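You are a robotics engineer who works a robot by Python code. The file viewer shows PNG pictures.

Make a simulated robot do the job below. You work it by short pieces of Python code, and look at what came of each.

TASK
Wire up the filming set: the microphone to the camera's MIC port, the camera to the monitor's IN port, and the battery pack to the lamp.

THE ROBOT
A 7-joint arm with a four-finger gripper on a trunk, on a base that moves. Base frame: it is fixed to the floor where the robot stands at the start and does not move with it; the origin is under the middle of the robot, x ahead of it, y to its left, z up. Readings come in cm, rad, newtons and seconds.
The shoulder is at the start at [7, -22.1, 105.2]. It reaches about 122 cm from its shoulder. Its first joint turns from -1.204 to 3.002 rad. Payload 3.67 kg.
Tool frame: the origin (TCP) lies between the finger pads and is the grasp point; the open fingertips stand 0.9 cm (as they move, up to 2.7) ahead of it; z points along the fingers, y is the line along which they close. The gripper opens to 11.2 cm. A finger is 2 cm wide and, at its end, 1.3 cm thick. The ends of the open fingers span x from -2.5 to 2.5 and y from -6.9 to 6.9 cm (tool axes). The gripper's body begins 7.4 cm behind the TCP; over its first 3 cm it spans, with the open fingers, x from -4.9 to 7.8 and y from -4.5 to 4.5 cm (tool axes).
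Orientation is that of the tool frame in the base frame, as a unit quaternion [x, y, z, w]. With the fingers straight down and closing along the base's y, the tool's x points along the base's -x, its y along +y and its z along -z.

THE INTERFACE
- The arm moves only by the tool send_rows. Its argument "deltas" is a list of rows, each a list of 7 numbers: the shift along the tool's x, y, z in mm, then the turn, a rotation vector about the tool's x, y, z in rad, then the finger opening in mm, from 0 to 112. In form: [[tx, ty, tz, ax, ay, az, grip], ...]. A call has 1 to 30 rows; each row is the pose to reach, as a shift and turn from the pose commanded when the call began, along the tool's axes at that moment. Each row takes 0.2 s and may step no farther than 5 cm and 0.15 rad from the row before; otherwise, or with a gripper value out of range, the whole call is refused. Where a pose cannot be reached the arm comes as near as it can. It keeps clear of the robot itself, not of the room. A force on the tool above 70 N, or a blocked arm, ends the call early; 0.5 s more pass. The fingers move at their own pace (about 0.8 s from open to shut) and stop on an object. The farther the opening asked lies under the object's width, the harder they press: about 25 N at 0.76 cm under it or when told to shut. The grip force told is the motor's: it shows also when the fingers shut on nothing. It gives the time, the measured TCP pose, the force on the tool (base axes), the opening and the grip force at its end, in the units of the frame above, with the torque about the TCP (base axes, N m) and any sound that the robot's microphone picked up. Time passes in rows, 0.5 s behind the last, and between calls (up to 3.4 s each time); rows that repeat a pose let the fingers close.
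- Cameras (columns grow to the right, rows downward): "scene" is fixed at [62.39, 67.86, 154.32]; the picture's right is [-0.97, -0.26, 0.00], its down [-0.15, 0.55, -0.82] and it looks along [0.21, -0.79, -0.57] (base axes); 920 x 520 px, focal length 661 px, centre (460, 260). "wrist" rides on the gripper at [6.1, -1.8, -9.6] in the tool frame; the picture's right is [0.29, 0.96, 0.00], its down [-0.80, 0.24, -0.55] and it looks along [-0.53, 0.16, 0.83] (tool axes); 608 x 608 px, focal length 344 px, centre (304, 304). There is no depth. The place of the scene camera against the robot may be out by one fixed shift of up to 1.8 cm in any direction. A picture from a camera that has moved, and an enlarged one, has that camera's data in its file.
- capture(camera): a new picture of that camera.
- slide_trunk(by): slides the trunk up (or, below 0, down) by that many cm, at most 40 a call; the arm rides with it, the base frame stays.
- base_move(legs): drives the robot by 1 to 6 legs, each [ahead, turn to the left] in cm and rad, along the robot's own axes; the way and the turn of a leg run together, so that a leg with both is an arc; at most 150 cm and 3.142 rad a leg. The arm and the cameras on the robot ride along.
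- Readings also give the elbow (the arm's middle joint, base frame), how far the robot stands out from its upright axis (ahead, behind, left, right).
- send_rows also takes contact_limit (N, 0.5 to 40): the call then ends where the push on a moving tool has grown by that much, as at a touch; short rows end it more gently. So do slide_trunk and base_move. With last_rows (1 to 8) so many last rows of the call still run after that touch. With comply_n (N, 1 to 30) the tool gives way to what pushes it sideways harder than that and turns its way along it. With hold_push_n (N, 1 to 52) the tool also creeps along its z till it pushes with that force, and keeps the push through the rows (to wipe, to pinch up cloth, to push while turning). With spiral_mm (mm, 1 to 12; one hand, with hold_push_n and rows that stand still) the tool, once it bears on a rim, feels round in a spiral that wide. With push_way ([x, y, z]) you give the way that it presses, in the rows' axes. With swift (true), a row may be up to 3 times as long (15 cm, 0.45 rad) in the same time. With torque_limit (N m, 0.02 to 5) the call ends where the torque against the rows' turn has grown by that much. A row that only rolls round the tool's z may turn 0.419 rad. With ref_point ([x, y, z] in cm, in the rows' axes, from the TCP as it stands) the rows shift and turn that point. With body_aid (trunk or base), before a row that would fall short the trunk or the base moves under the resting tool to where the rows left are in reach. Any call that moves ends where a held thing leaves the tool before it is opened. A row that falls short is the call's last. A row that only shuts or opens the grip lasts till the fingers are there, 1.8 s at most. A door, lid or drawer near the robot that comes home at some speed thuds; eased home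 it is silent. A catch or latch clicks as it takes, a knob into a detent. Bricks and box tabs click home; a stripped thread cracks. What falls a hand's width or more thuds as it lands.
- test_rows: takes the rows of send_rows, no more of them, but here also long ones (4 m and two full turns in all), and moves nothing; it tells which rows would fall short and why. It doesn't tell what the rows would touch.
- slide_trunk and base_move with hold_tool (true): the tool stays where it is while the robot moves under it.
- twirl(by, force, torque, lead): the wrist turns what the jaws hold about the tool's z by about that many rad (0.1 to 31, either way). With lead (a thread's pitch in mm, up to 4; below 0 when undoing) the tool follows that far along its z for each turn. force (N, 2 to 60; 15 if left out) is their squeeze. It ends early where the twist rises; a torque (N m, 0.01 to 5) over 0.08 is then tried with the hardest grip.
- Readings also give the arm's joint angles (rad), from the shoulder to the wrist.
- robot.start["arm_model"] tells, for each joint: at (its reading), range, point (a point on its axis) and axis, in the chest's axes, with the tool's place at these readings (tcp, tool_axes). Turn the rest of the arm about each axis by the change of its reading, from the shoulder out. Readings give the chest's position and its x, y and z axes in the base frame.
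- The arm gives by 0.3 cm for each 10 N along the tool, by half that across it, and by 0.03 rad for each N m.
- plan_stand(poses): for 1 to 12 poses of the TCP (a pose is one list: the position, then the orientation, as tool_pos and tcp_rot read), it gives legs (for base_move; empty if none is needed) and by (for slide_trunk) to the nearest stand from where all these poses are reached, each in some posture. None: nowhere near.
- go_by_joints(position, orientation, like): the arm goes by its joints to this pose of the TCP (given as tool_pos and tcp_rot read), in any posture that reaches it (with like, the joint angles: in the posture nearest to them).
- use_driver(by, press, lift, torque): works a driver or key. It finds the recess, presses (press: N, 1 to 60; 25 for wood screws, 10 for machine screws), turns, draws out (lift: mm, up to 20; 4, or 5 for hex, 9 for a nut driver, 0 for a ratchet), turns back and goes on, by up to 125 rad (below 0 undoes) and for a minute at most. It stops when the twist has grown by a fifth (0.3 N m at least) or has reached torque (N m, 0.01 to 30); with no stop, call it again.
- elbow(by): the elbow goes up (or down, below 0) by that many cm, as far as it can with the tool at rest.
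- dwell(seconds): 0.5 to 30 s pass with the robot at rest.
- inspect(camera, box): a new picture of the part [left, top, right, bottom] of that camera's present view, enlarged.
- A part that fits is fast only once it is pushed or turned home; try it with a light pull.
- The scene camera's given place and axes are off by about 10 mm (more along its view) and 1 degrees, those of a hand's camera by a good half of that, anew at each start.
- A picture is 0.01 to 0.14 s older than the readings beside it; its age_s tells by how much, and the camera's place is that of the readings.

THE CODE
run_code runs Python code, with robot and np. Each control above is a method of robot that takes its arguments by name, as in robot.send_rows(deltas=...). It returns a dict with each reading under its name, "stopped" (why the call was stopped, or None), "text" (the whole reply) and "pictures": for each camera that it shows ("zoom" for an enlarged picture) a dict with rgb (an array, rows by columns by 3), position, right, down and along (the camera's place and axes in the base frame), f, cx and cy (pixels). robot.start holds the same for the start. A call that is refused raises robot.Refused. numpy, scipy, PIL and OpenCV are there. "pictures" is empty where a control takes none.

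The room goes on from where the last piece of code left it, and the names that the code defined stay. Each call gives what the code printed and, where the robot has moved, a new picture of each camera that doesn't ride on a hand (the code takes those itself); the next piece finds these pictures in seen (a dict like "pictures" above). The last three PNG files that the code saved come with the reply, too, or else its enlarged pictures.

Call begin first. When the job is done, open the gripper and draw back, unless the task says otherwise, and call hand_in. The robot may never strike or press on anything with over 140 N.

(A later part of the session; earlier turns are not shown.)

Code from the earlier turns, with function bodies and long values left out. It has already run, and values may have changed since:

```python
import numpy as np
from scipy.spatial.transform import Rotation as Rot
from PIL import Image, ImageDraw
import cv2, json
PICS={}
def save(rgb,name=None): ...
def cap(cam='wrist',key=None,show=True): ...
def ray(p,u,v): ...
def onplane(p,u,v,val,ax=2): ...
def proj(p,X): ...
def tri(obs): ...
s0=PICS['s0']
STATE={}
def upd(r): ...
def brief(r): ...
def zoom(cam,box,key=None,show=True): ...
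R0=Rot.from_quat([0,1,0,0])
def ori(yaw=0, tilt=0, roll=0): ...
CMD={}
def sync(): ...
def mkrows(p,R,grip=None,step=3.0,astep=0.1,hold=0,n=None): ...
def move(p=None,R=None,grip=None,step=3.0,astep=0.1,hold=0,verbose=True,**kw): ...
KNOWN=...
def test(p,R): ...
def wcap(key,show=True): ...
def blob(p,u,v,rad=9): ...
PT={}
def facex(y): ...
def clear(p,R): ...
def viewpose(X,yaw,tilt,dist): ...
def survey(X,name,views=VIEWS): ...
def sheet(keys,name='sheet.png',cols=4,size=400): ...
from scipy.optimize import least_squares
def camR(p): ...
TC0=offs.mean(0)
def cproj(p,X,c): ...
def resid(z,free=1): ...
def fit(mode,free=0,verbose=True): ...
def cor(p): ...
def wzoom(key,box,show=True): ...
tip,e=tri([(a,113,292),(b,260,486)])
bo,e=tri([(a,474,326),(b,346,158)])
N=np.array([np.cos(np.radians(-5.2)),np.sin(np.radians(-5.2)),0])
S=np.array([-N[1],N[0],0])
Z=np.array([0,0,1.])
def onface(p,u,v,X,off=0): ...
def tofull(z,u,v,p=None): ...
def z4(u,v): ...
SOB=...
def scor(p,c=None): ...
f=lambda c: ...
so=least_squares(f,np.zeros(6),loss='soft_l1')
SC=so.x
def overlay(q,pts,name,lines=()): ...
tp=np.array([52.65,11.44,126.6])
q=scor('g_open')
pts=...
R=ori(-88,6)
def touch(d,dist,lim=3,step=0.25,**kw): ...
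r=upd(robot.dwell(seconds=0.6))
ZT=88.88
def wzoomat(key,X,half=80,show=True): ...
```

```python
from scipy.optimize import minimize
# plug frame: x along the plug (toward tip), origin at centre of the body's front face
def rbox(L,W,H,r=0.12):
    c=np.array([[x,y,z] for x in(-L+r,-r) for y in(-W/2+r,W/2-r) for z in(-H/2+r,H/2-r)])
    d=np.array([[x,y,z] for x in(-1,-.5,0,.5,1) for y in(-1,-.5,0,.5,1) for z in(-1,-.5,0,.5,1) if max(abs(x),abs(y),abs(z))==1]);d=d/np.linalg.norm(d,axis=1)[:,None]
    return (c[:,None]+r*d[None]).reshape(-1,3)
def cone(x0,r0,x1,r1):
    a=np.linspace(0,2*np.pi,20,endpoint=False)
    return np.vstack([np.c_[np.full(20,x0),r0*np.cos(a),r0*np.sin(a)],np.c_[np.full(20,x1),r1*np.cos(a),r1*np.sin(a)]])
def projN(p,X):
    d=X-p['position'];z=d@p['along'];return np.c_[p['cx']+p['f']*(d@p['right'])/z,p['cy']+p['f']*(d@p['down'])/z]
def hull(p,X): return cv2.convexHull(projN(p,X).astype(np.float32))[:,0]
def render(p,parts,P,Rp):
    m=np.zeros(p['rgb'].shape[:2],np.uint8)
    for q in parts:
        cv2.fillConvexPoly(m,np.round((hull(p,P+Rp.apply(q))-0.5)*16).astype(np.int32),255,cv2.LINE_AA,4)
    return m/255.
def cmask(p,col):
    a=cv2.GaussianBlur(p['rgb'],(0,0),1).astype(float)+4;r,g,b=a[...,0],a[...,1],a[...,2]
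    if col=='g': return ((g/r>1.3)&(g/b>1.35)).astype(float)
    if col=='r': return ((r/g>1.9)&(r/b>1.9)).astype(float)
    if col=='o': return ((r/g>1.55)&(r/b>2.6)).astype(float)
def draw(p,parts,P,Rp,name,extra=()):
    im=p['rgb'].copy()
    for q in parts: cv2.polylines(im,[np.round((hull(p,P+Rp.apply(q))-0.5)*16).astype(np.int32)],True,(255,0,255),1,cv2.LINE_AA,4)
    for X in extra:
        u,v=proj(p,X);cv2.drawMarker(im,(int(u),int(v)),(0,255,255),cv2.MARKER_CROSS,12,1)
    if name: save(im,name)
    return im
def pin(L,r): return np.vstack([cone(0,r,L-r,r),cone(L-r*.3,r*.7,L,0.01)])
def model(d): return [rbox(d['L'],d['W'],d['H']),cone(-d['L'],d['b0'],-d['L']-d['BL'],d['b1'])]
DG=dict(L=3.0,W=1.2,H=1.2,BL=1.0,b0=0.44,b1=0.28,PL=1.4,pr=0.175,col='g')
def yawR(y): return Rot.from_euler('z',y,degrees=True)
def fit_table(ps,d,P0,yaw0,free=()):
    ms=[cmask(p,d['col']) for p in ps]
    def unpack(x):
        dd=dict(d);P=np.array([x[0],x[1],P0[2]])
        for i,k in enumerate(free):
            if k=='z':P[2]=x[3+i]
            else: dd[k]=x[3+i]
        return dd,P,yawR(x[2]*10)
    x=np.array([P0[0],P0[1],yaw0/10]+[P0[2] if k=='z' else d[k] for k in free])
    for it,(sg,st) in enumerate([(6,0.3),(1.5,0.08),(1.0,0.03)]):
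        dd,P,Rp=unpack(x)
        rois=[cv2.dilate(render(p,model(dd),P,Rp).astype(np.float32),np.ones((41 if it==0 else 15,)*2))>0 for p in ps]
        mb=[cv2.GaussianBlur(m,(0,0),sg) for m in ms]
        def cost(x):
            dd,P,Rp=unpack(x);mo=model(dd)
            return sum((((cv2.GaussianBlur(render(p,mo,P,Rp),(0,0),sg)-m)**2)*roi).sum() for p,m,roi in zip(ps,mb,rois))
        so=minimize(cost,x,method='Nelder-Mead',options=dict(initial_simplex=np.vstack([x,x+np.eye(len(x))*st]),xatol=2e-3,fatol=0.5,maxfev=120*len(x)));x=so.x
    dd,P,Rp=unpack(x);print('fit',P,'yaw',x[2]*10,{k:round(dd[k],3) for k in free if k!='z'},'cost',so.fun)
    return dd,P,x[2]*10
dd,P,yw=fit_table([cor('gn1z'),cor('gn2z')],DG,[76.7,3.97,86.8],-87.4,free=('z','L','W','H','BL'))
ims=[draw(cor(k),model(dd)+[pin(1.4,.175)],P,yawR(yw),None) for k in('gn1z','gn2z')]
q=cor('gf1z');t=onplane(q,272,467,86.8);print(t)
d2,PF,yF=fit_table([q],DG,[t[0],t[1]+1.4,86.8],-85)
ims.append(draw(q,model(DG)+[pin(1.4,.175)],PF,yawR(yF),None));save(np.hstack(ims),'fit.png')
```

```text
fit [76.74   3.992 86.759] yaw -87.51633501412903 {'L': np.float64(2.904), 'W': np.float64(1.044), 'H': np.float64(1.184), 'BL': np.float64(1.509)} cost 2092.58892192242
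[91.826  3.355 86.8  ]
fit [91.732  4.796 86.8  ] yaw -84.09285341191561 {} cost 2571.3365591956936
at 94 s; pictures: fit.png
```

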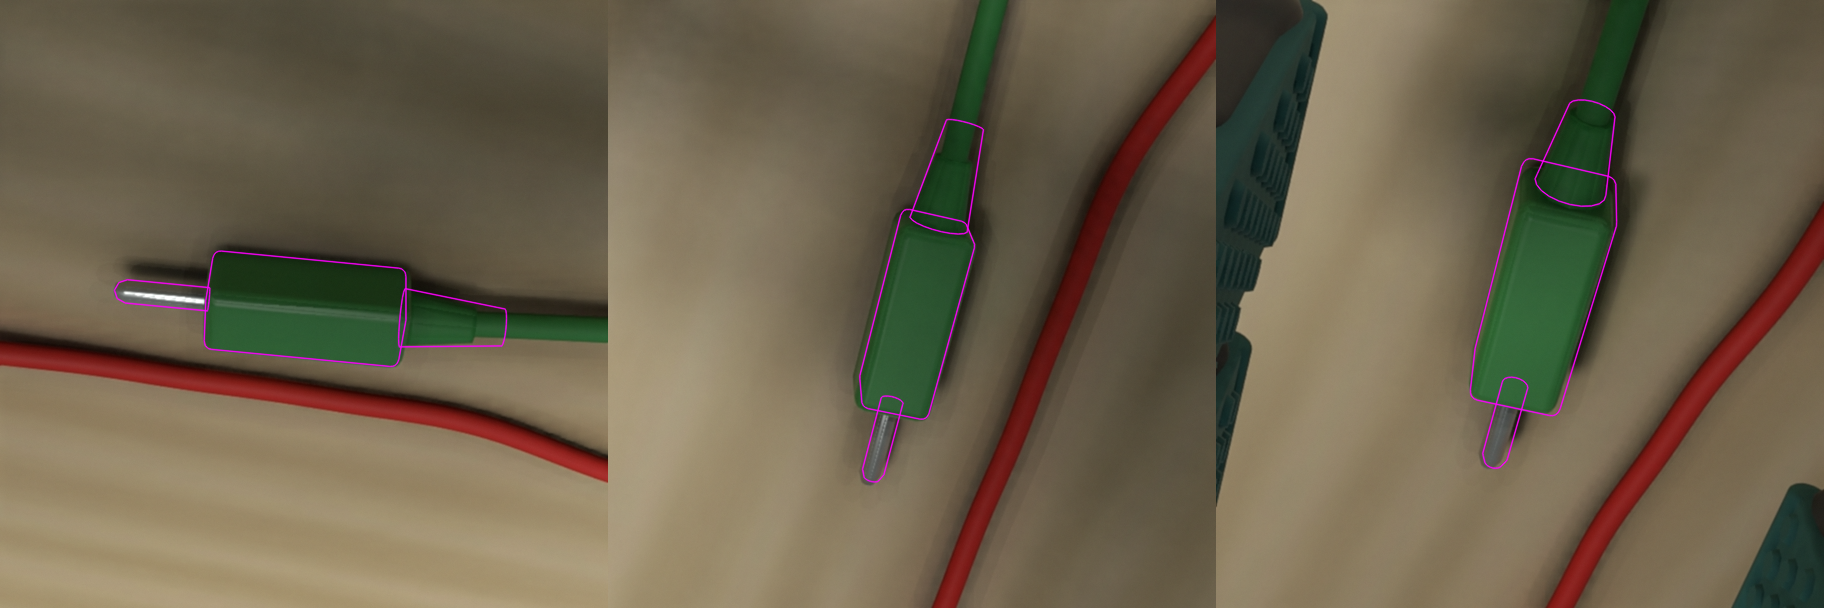

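```python
def meas():
    p=cap('wrist',show=False)
    return (STATE['p']+p['position']-STATE['R'].apply(TC0))/2
def settle(p,R=None,tol=0.1,n=3):
    p=np.array(p,float)
    for i in range(n):
        e=p-meas()
        if np.abs(e).max()<tol:break
        Rn=CMD['R']
        if R is not None and i==0: Rn=(R*STATE['R'].inv())*CMD['R']
        move(CMD['p']+e*0.8,Rn,hold=2,verbose=False)
    print('settled',STATE['p'],'err',meas()-p,'aerr',(STATE['R']*(R or CMD['R']).inv()).as_rotvec())
def hd(y): return np.array([np.cos(np.radians(y)),np.sin(np.radians(y)),0])
def grasp_pose(P,yaw,tilt,e,dz=0.08):
    t=np.radians(tilt);p=np.array(P)-hd(yaw)*(e+2.5*np.cos(t)+2.45*np.sin(t))
    t6=np.radians(6);p[2]=ZT+dz+(2.45*np.cos(t)+2.3*np.sin(t))-(2.45*np.cos(t6)+2.3*np.sin(t6))
    return p,ori(yaw,tilt)
pg,Rg=grasp_pose(PF,-85,6,0.9);print(pg)
move(pg+[0,0,2.2],Rg,grip=26,hold=3);settle(pg+[0,0,2.2],Rg)
r=touch([0,0,-1],2.2,3,0.15)
r=upd(robot.dwell(seconds=0.5));print(meas()-pg,r['wrist_force'])
wzoomat('gf2',PF,110);zoom('scene',[290,330,430,409]);
```

```text
[91.414  8.425 88.96 ]
at [91.35  8.35 90.89] err [-0.064 -0.075 -0.27 ] aerr [-0.001  0.    -0.001] F [-0.23, 0.08, -0.22] T [0.0, -0.02, 0.01] w 2.64 0.0
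settled [91.55  8.29 91.09] err [ 0.074 -0.068 -0.059] aerr [ 0.001  0.    -0.001]
touch: None | [91.6   8.54 89.09] F [-0.2, -0.9, 0.4] T [0.02, 0.02, 0.0] w 2.64
[0.1   0.034 0.161] [0.3, 0.4, -0.2]
at 100 s; pictures: scene, gf2z.png, p026.png
```

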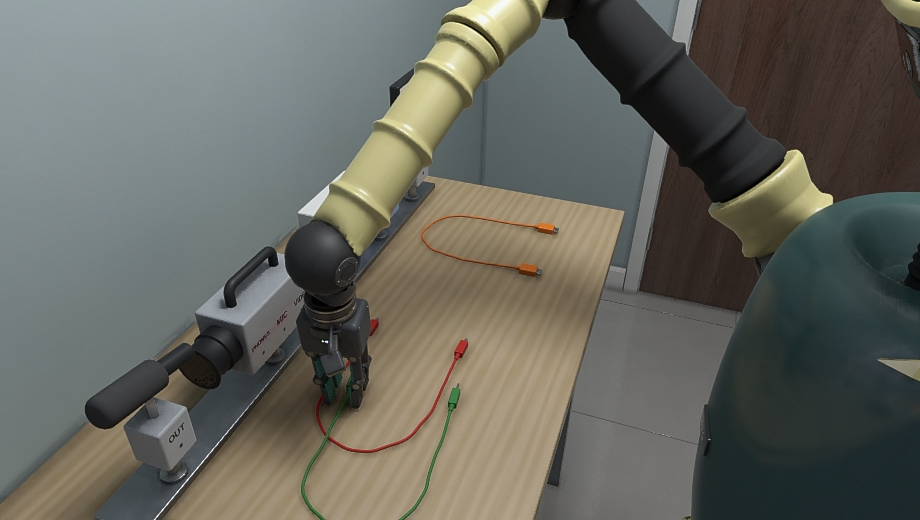

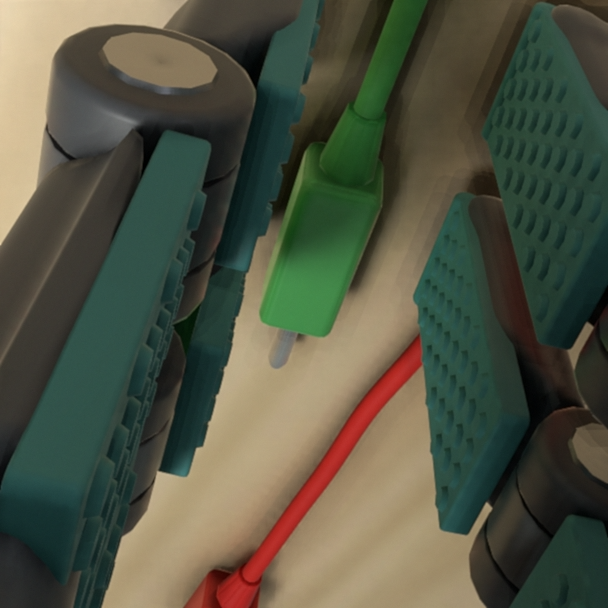

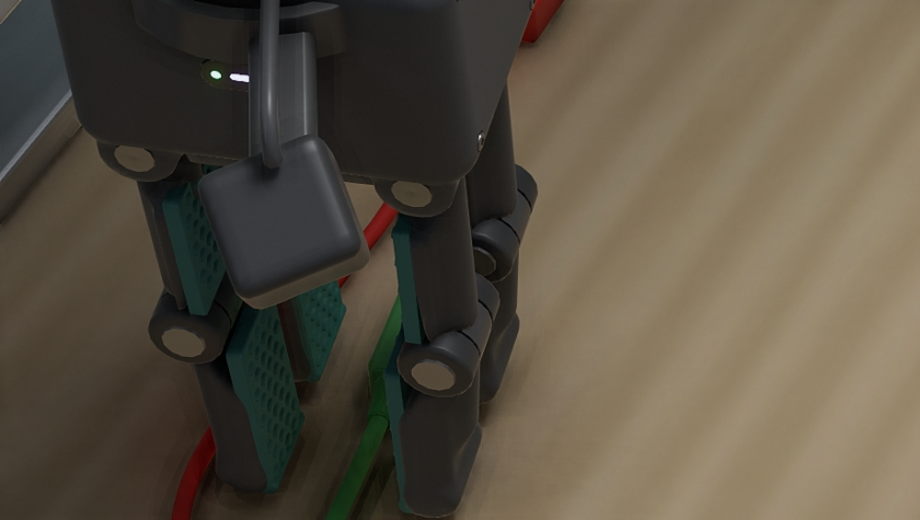

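```python
q=cor('gf2z');tp=meas();tR=STATE['R']
pts=[(tp+tR.apply([x,y,2.45]),f'{x}') for x in(-2.5,-.5,.5,2.5) for y in(-1.32,1.32)]
im=draw(q,model(DG)+[pin(1.4,.175)],PF,yawR(-85),'ov.png',[a for a,b in pts])
r=touch([0,0,-1],0.5,2,0.05)
move(CMD['p']+[0,0,0.04],grip=16,hold=1)
r=move(grip=0,hold=4)
G0=(meas(),STATE['R'])
move(CMD['p']+[0,0,2.5],step=0.7,hold=3)
wzoomat('gf3',PF+[0,0,2.5],110);zoom('scene',[290,330,430,409]);
```

```text
touch: stopped in row 5: the force on the tool changed by as much as was asked; the commanded pose now lies on the row's line, as far along as the tool got | [91.51  8.47 88.95] F [-0.5, 0.0, 1.3] T [0.03, 0.05, 0.0] w 2.64
at [91.54  8.49 89.08] err [0.03 0.02 0.09] aerr [-0.     0.001 -0.002] F [-0.6, -0.4, 0.8] T [-0.01, 0.0, 0.0] w 1.65 0.1
at [91.56  8.47 89.08] err [0.05 0.   0.09] aerr [-0.003  0.    -0.002] F [0.12, 0.17, 0.74] T [0.01, 0.02, 0.01] w 1.24 24.6
at [91.58  8.38 91.5 ] err [ 0.07 -0.09  0.01] aerr [-0.     0.001 -0.002] F [-0.1, -0.13, 0.2] T [-0.02, -0.02, 0.02] w 1.19 24.6
at 105 s; pictures: scene, ov.png, gf3z.png, p029.png
```

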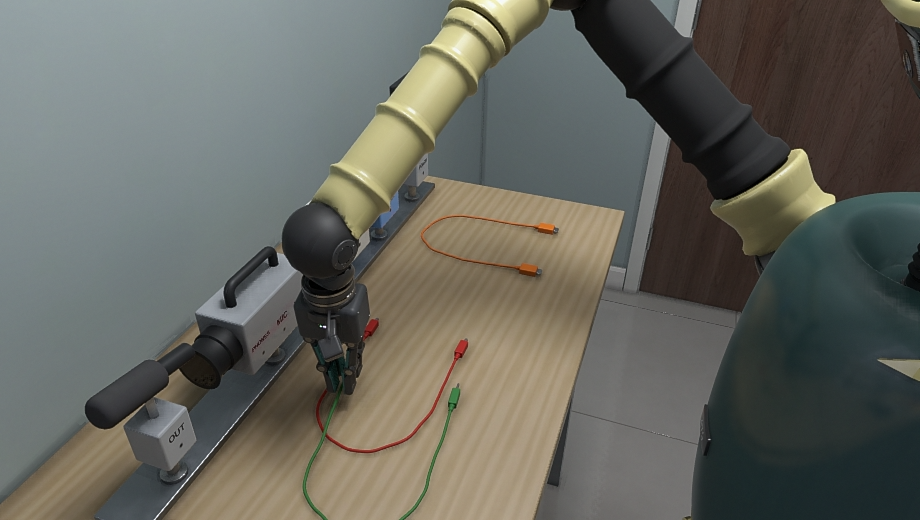

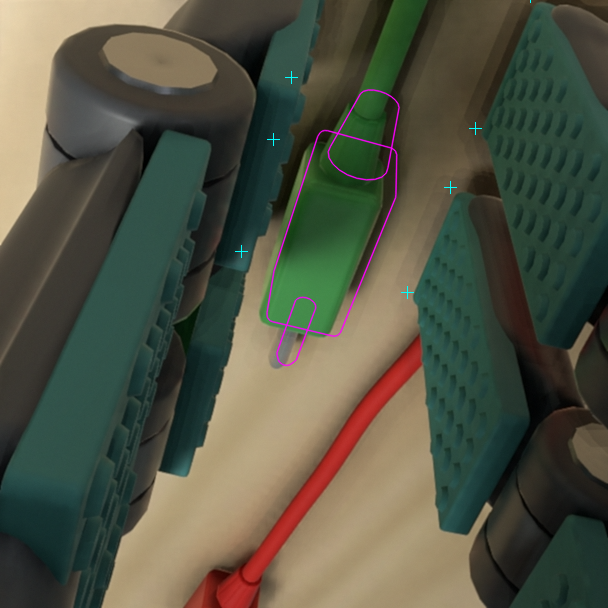

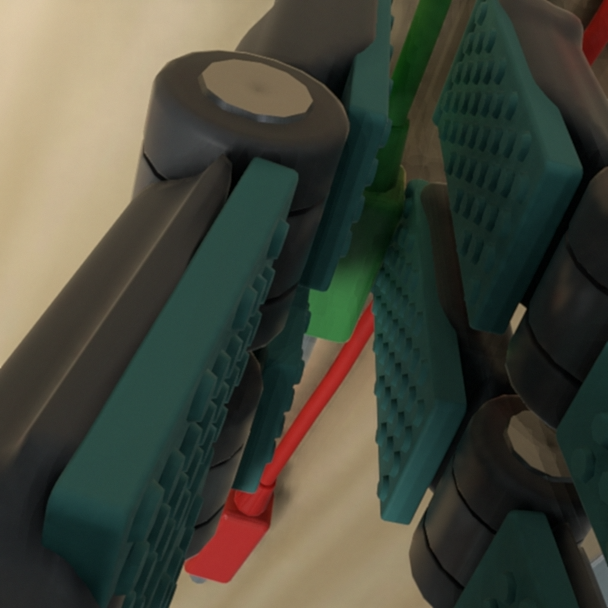

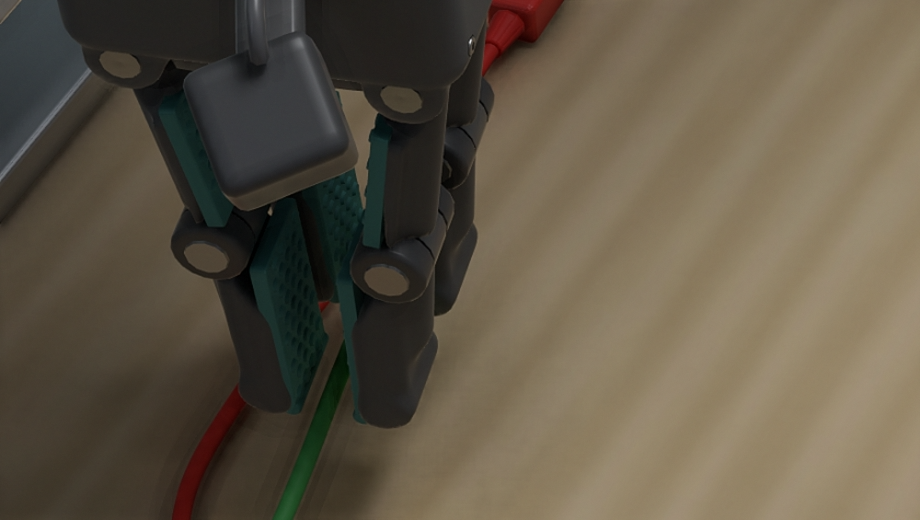

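```python
def set_held(P,yaw,G,tilt):
    H={};H['p']=G[1].inv().apply(np.array(P)-G[0]);H['p'][1]=0
    H['R']=ori(0,tilt).inv()
    print('plug front in tool',H['p']);return H
HELD=set_held(PF,-85,G0,6)
YAWP=-5.2
def tool_for(front,yaw=YAWP,H=None):
    H=H or HELD;R=yawR(yaw)*H['R'].inv();return np.array(front)-R.apply(H['p']),R
def plug_now(H=None):
    H=H or HELD;return meas()+STATE['R'].apply(H['p']),STATE['R']*H['R']
move([90,9,98],step=1.5)
move([89,18,99],ori(-20,6),step=1.5,astep=0.08,hold=1)
cap('scene')
p,R=tool_for(PT['mic']-N*(1.4+4));print(p,test(p,R))
move(p,R,step=1.5,hold=3);settle(p,R)
wcap('i1');
def szoom(X,half=40,key='sz',show=True):
    u,v=proj(scor(s0),X);hw=half*920/520
    u=min(max(u,hw),920-hw);v=min(max(v,half),520-half)
    return scor(zoom('scene',[u-hw,v-half,u+hw,v+half],key,show))
q=szoom(PT['mic']-N*3,45,show=False);draw(q,model(DG)+[pin(1.4,.175)],*plug_now(),'ov.png',[PT['mic']]);
```

```text
plug front in tool [-3.454  0.     2.642]
at [89.89  9.04 98.04] err [-0.11  0.04  0.04] aerr [-0.002  0.002 -0.002] F [0.3, 1.0, 0.2] T [0.0, 0.01, -0.02] w 1.19 25.2
at [89.07 17.99 98.98] err [ 0.07 -0.01 -0.02] aerr [0.001 0.003 0.003] F [0.3, 0.1, 0.0] T [-0.02, -0.01, -0.01] w 1.24 25.1
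[94.416 28.23  95.889] every row is in reach
at [94.5  28.26 95.75] err [ 0.084  0.03  -0.139] aerr [-0.003 -0.001 -0.002] F [0.66, 0.4, 0.03] T [0.02, 0.03, -0.02] w 1.24 25.2
settled [94.37 28.28 95.78] err [ 0.013  0.047 -0.053] aerr [ 0.005  0.002 -0.003]
at 114 s; pictures: scene, p030.png, i1.png, ov.png
```

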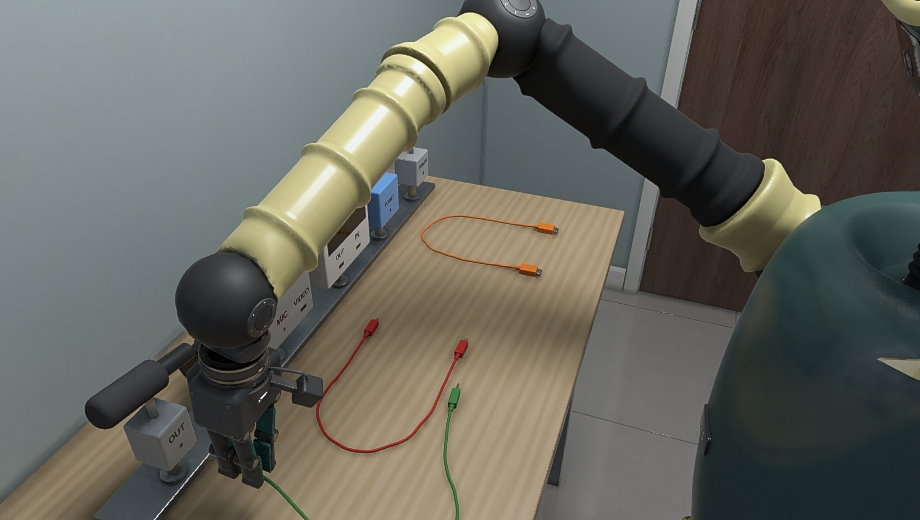

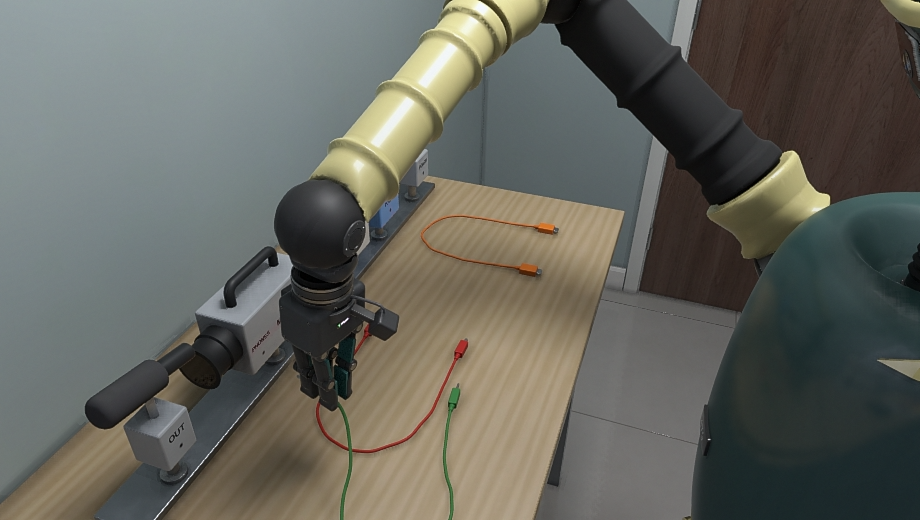

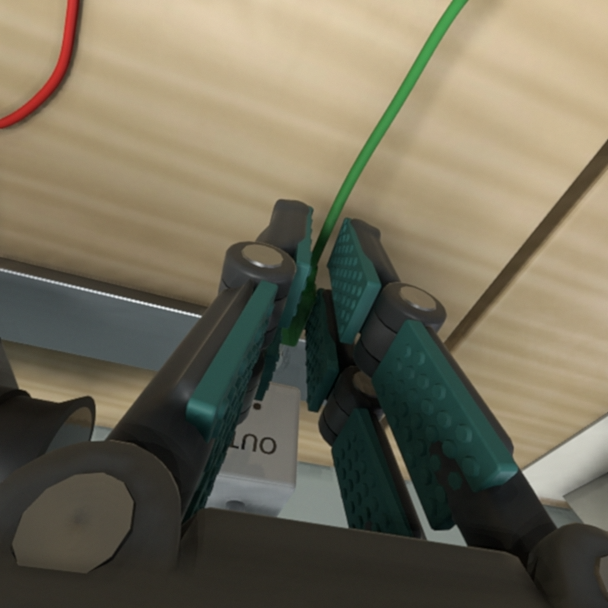

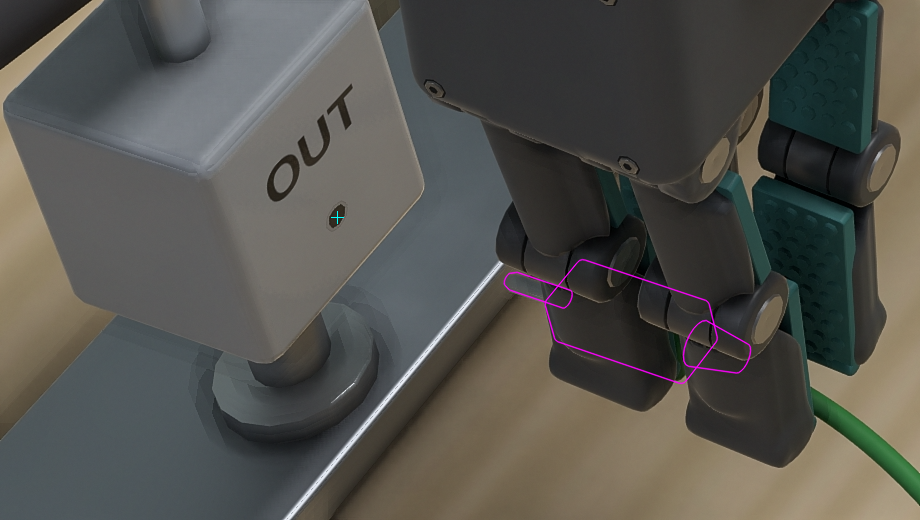

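```python
def look(port,d,parts,half=22,wh=45):
    q=szoom(PT[port]-N*1.0,half,'sz',show=False);P,Rp=plug_now()
    a=draw(q,parts,P,Rp,None,[PT[port]])
    w=cor(wzoomat('wz',P+Rp.apply([d['PL']*0.5,0,0]),wh,show=False))
    b=draw(w,parts,P,Rp,None,[PT[port]])
    br=lambda im:np.clip(255*(im/255.)**0.7*1.1,0,255).astype(np.uint8)
    save(br(np.vstack([q['rgb'],a])),'look_scene.png');save(br(np.hstack([w['rgb'],b])),'look_wrist.png')
    tipP=P+Rp.apply([d['PL'],0,0])-PT[port]
    print('model tip rel port (N,S,Z)',tipP@N,tipP@S,tipP[2])
    return q,w
GP=model(DG)+[pin(1.4,.175)]
p,R=tool_for(PT['mic']-N*(1.4+0.6))
move(CMD['p']+N*3.4,step=0.5,hold=2,contact_limit=4);settle(p)
q,w=look('mic',DG,GP)
```

```text
at [97.89 27.71 95.87] err [ 0.129 -0.073 -0.074] aerr [ 0.002  0.001 -0.005] F [0.19, 0.08, -0.34] T [-0.01, 0.02, -0.02] w 1.23 24.9
settled [97.7  28.03 95.74] err [-0.123  0.055 -0.078] aerr [ 0.002  0.001 -0.005]
model tip rel port (N,S,Z) -0.7337955563263027 0.03895325175888844 -0.09288450027075612
at 118 s; pictures: scene, look_scene.png, look_wrist.png
```

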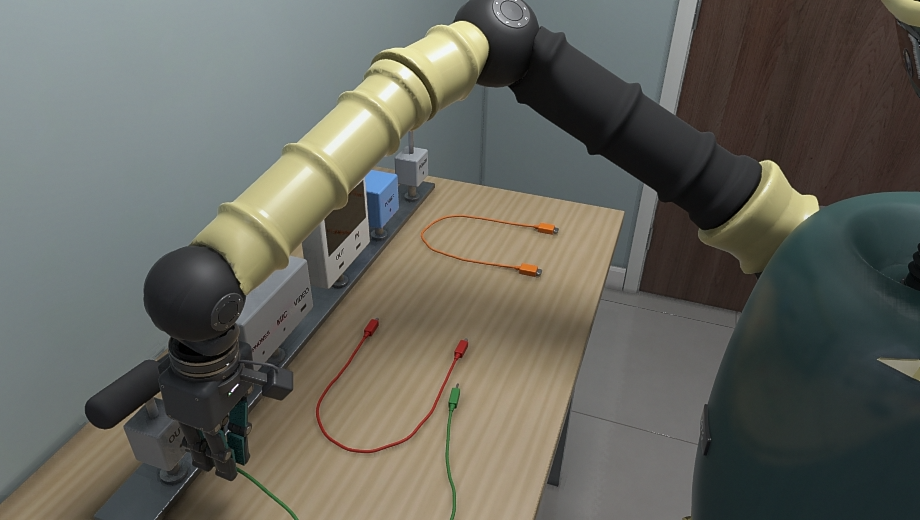

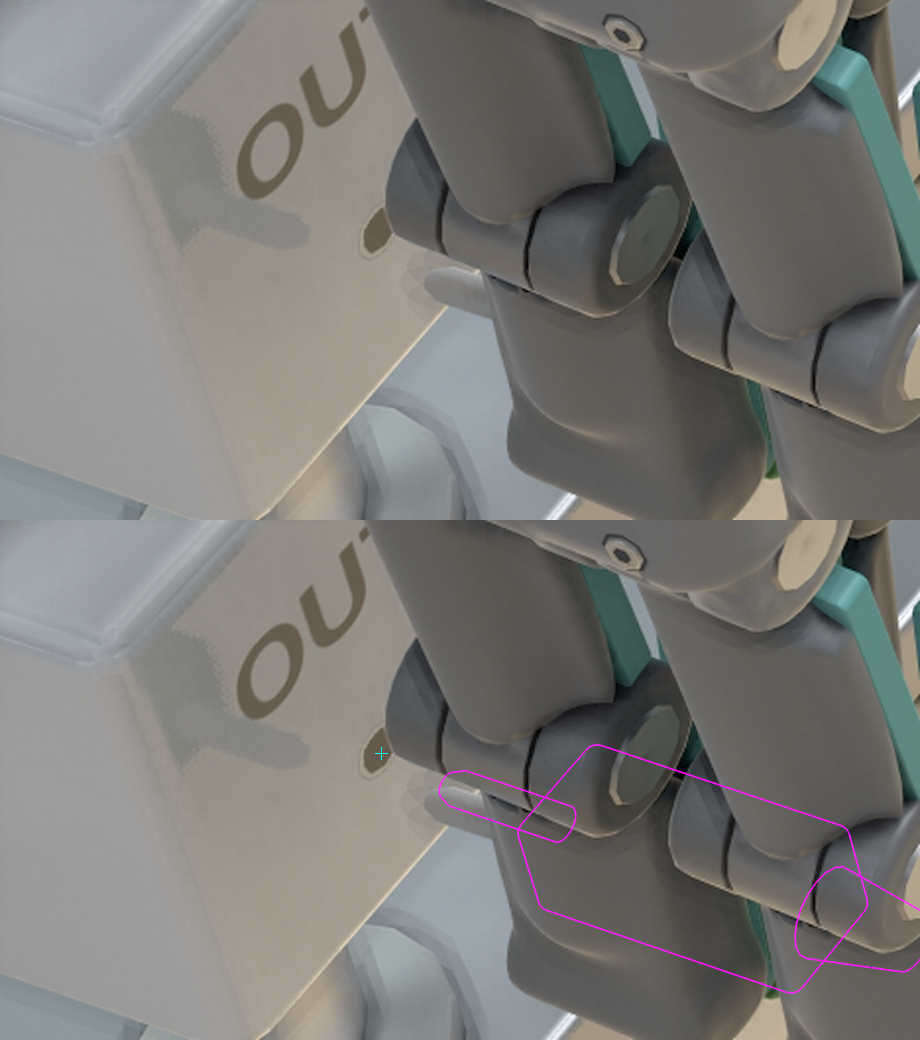

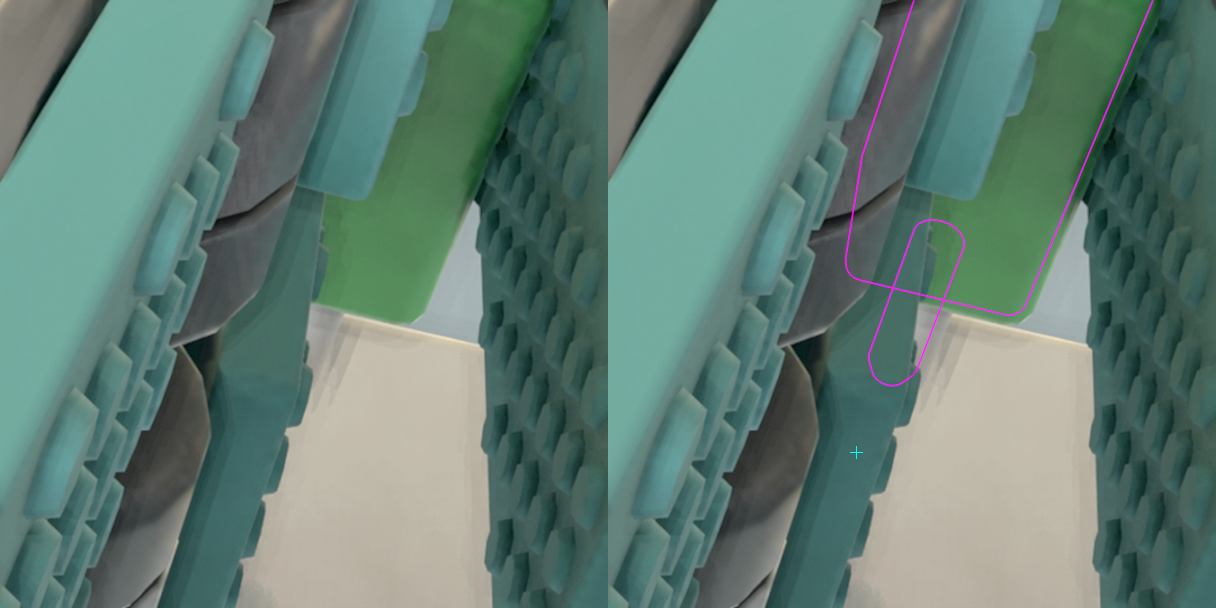

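```python
move(CMD['p']-S*0.13+Z*0.2,hold=3)
q,w=look('mic',DG,GP)
r=touch(N,1.6,4,0.08)
r=upd(robot.dwell(seconds=0.5));print(r.get('mean force'),r['wrist_force'],r['torque'])
q=szoom(PT['mic']-N*1.0,22,'sz');P,Rp=plug_now();t=P+Rp.apply([1.4,0,0])-PT['mic'];print(t@N,t@S,t[2])
```

```text
at [97.68 27.92 95.82] err [ 0.024  0.099 -0.208] aerr [ 0.002  0.001 -0.005] F [-0.28, -0.42, 0.01] T [-0.03, -0.03, 0.01] w 1.23 25.1
model tip rel port (N,S,Z) -0.7428427045926729 -0.02713872285411636 -0.022884500270762942
touch: stopped in row 17: the force on the tool changed by as much as was asked; the commanded pose now lies on the row's line, as far along as the tool got | [98.73 27.87 95.99] F [-0.9, -1.2, 0.4] T [0.0, 0.03, -0.02] w 1.23
[-0.23, -0.38, 0.29] [1.2, -0.5, 0.5] [-0.03, -0.02, 0.01]
0.4131840499953421 -0.11335351993311302 0.054406488864657376
at 123 s; pictures: scene, look_scene.png, look_wrist.png, p037.png
```

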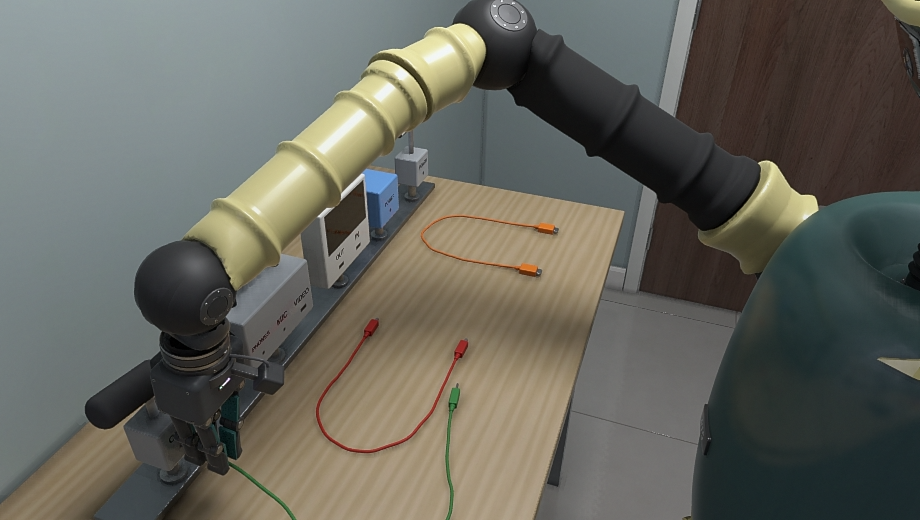

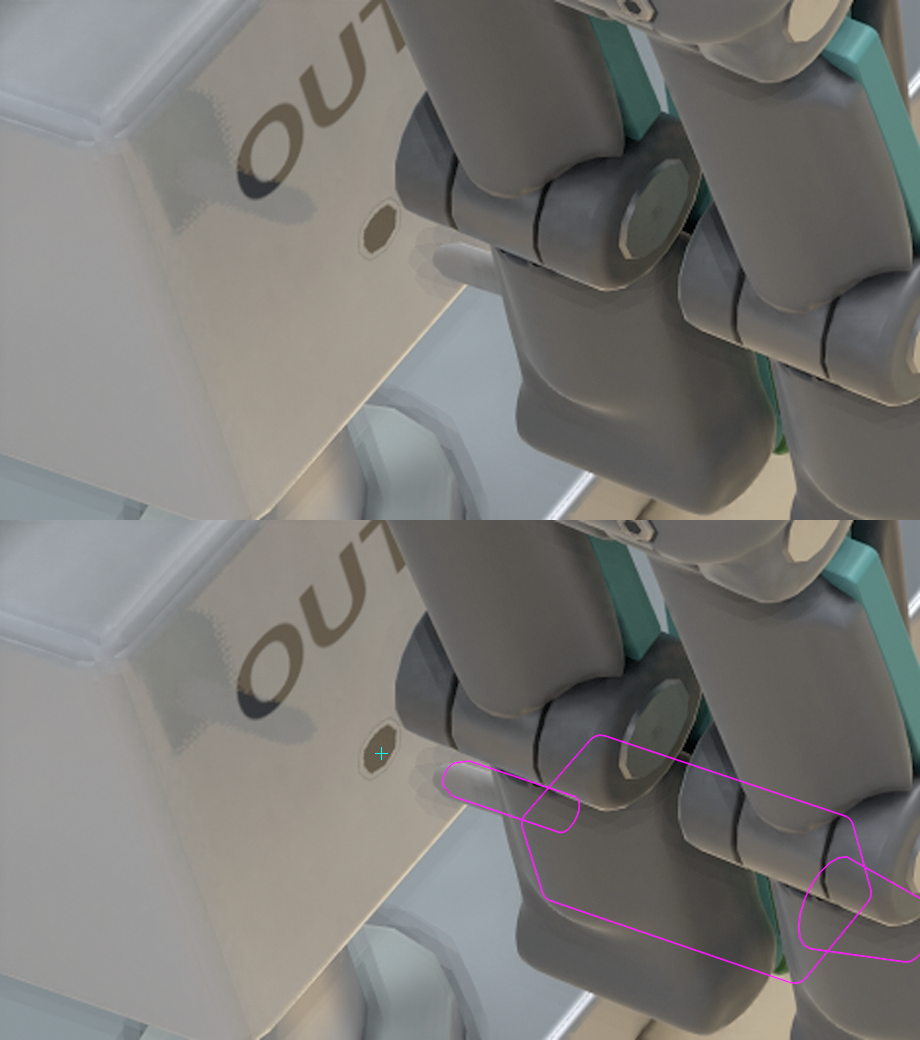

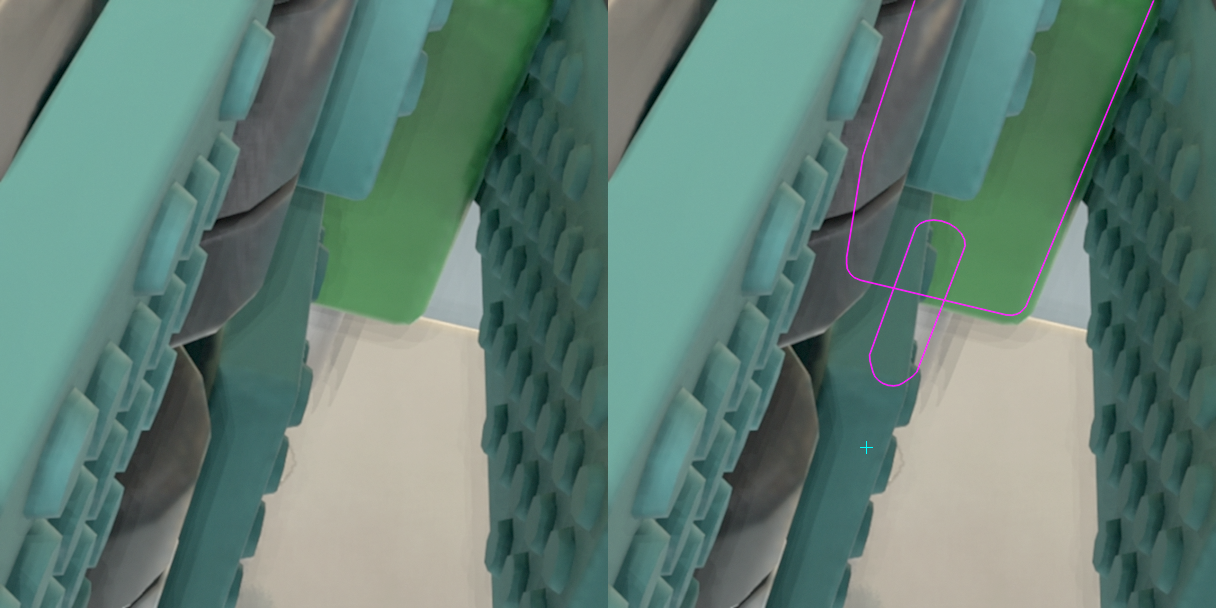

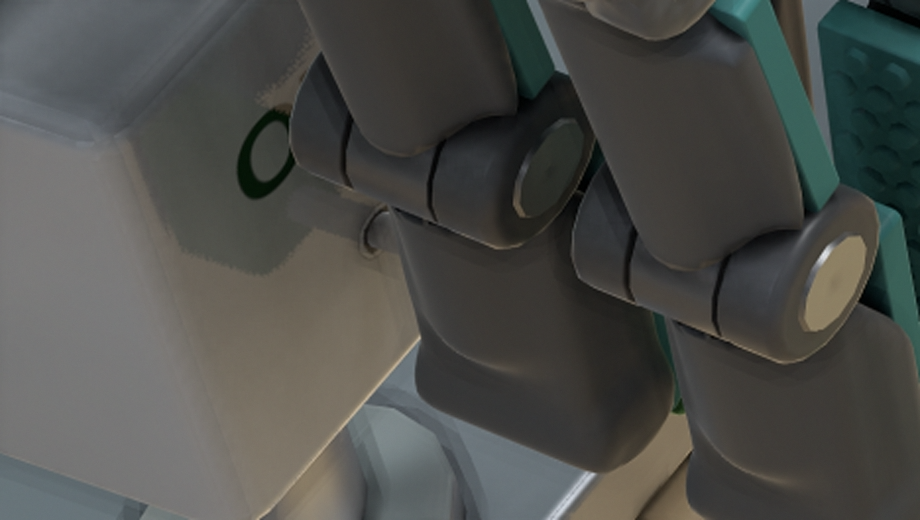

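```python
def status(port,d):
    r=STATE['r'];F=np.array(r.get('mean force',r['wrist_force']));P,Rp=plug_now();t=P+Rp.apply([d['PL'],0,0])-PT[port]
    print(f"depth {t@N:.2f} S {t@S:.2f} Z {t[2]:.2f} | F n {F@N:.1f} s {F@S:.1f} z {F[2]:.1f} | T {r['torque']} w {r['width']}",{k:r[k] for k in r if k not in KNOWN})
    return t@N,np.array([F@N,F@S,F[2]])
def push_steps(port,d,n=8,st=0.2,fmax=15):
    for i in range(n):
        rows=mkrows(CMD['p']+N*st,CMD['R'],n=2);rows+=[rows[-1]]*3
        r=upd(robot.send_rows(deltas=rows));CMD['p']=CMD['p']+N*st
        dep,F=status(port,d)
        if r['stopped']:print(r['stopped']);sync();break
        if -F[0]>fmax or np.abs(F[1:]).max()>8:break
push_steps('mic',DG,8,0.2,14)
q=szoom(PT['mic']-N*1.0,40,'sz');wzoomat('wz',PT['mic'],70);
```

```text
depth 0.41 S -0.11 Z 0.06 | F n -2.7 s -1.3 z 1.0 | T [-0.04, 0.05, -0.04] w 1.23 {}
depth 0.66 S -0.05 Z 0.05 | F n -3.0 s -0.7 z 0.5 | T [-0.03, 0.04, -0.03] w 1.23 {}
depth 0.81 S -0.16 Z 0.14 | F n -5.5 s -2.6 z -0.8 | T [-0.07, 0.16, -0.13] w 1.23 {}
depth 0.88 S -0.11 Z -0.03 | F n -7.2 s -2.0 z -1.1 | T [-0.02, 0.22, -0.09] w 1.23 {}
depth 0.94 S -0.12 Z 0.10 | F n -9.9 s -3.0 z 0.2 | T [-0.06, 0.25, -0.14] w 1.23 {}
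depth 1.14 S -0.08 Z 0.00 | F n -9.1 s -1.7 z 0.5 | T [-0.03, 0.19, -0.07] w 1.23 {}
depth 1.36 S -0.17 Z -0.01 | F n -10.0 s -2.4 z -1.5 | T [-0.06, 0.24, -0.11] w 1.23 {'heard': 'snap'}
depth 1.36 S -0.16 Z -0.02 | F n -16.7 s -3.8 z -0.1 | T [-0.04, 0.36, -0.15] w 1.23 {}
at 132 s; pictures: scene, p038.png, wzz.png
```

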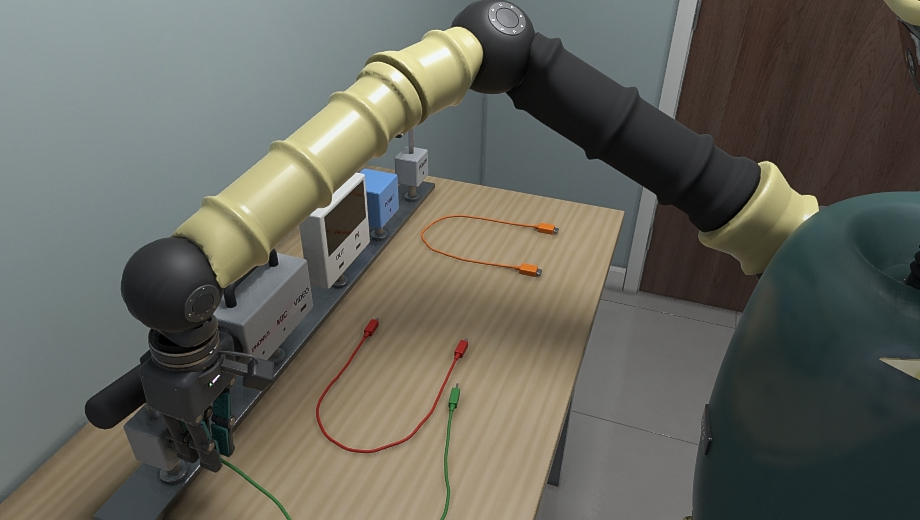

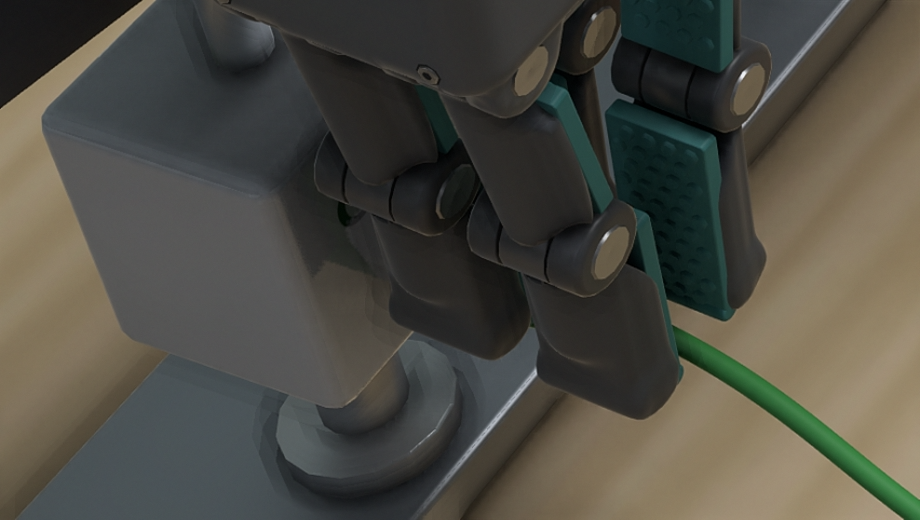

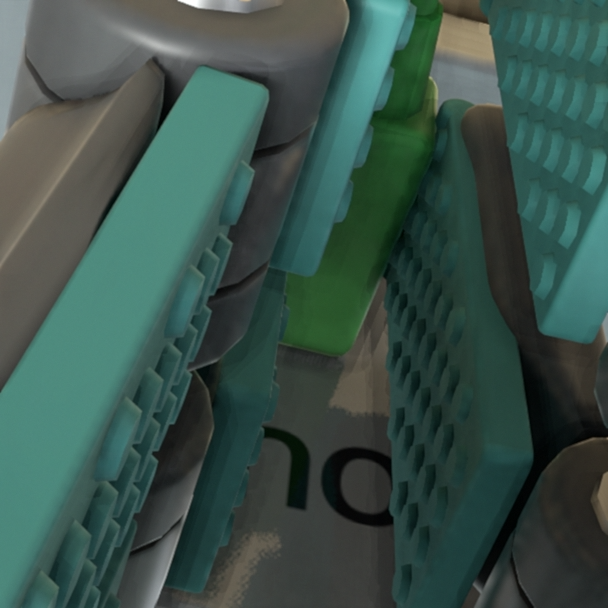

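```python
def relax(port,d,n=3):
    for i in range(n):
        r=STATE['r'];F=np.array(r.get('mean force',r['wrist_force']))
        if np.linalg.norm(F)<3:break
        move(CMD['p']+F*0.025,hold=3,verbose=False);status(port,d)
def release(grip=30):
    move(grip=grip,hold=3)
    move(CMD['p']-N*1.5+Z*0.5,step=0.5,verbose=False)
    move(CMD['p']-N*3+Z*5,step=1.0,hold=2)
relax('mic',DG);release()
move(CMD['p']-N*3+Z*2,grip=70,hold=3)
q=szoom(PT['mic']-N*1.0,30,'sz',False);draw(q,GP,PT['mic'],yawR(YAWP),'ov.png')
w=cor(wzoomat('wz',PT['mic']-N*1.5,50));save(PICS['wz']['rgb'])
```

```text
depth 1.32 S -0.21 Z 0.02 | F n -5.7 s -1.0 z -1.9 | T [-0.01, 0.2, -0.04] w 1.23 {}
depth 1.34 S -0.17 Z 0.01 | F n -2.7 s -2.0 z -0.2 | T [-0.07, 0.06, -0.09] w 1.23 {}
depth 1.46 S -0.08 Z 0.11 | F n 2.3 s 0.6 z 0.1 | T [-0.03, -0.04, 0.0] w 1.23 {}
at [99.56 27.53 96.08] err [-0.123 -0.084  0.144] aerr [ 0.003 -0.003  0.001] F [0.56, 0.1, -0.16] T [0.01, 0.0, -0.02] w 3.0 0.2
at [ 95.16  28.07 101.49] err [-0.042  0.048  0.053] aerr [ 0.003 -0.005  0.001] F [-0.51, -0.22, 0.58] T [-0.03, -0.01, 0.01] w 3.0 0.2
at [ 92.16  28.22 103.4 ] err [-0.054 -0.074 -0.036] aerr [-0.     0.001 -0.001] F [-0.35, -0.05, 0.08] T [0.01, 0.03, -0.03] w 7.0 0.0
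at 140 s; pictures: scene, ov.png, wzz.png, p042.png
```

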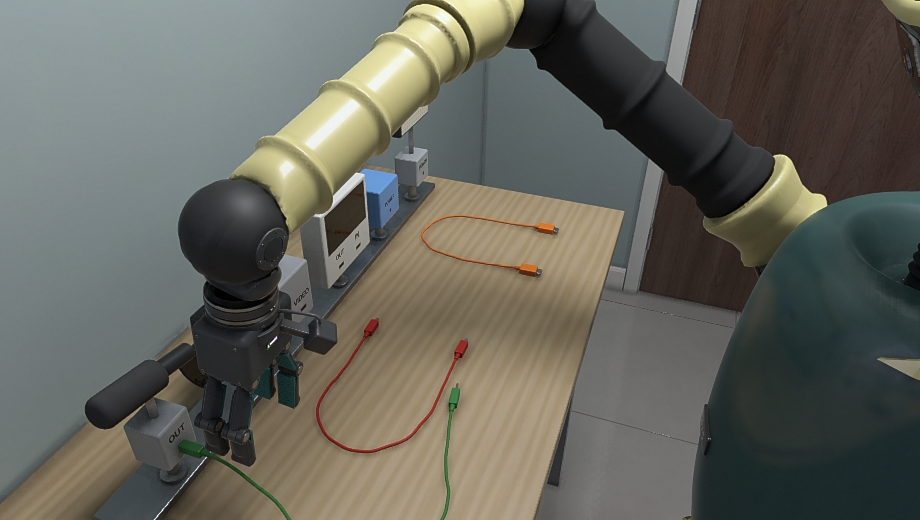

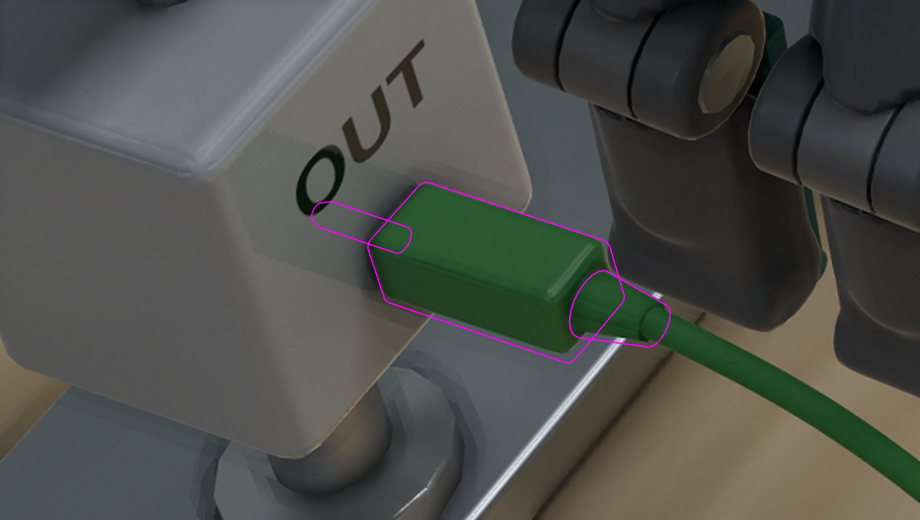

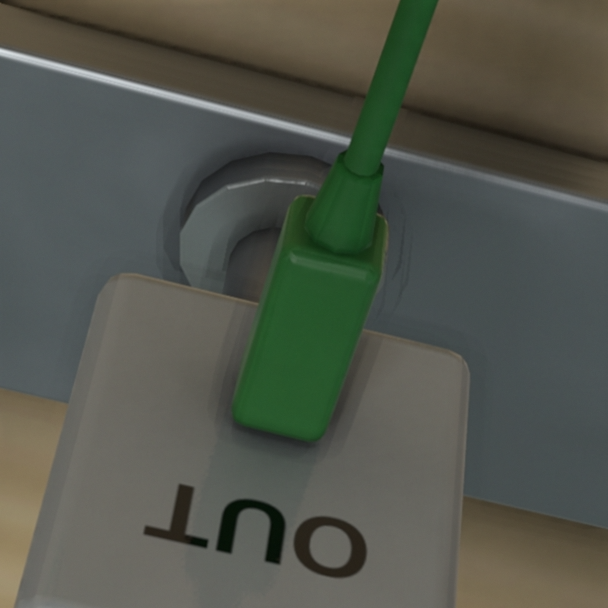

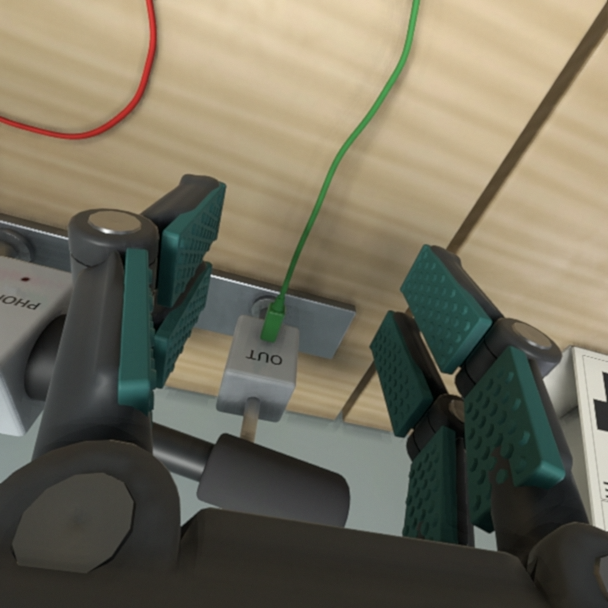

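```python
DG.update(L=2.92,W=1.18,H=1.18);GP=model(DG)+[pin(1.4,.175)]
move([84,16,102],ori(-45,6),grip=50)
move([76.2,9,94.5],ori(-87.5,6),hold=4)
q=cor(wzoomat('gn3',[76.7,5.3,86.8],70,False))
_,PN,yN=fit_table([q],DG,[76.74,3.99,86.8],-87.5)
draw(q,GP,PN,yawR(yN),'fit.png');save(PICS['gn3']['rgb'])
```

```text
at [ 84.07  16.06 102.14] err [0.07 0.06 0.14] aerr [ 0.001  0.002 -0.002] F [-1.1, -0.4, -0.7] T [0.0, 0.0, 0.0] w 4.99 0.0
at [75.99  8.93 94.67] err [-0.21 -0.07  0.17] aerr [0.001 0.001 0.004] F [-0.22, 0.2, -0.4] T [0.0, 0.01, -0.02] w 4.99 0.1
fit [76.779  4.033 86.8  ] yaw -84.01086834043187 {} cost 1623.7014733675367
at 144 s; pictures: scene, fit.png, p044.png
```

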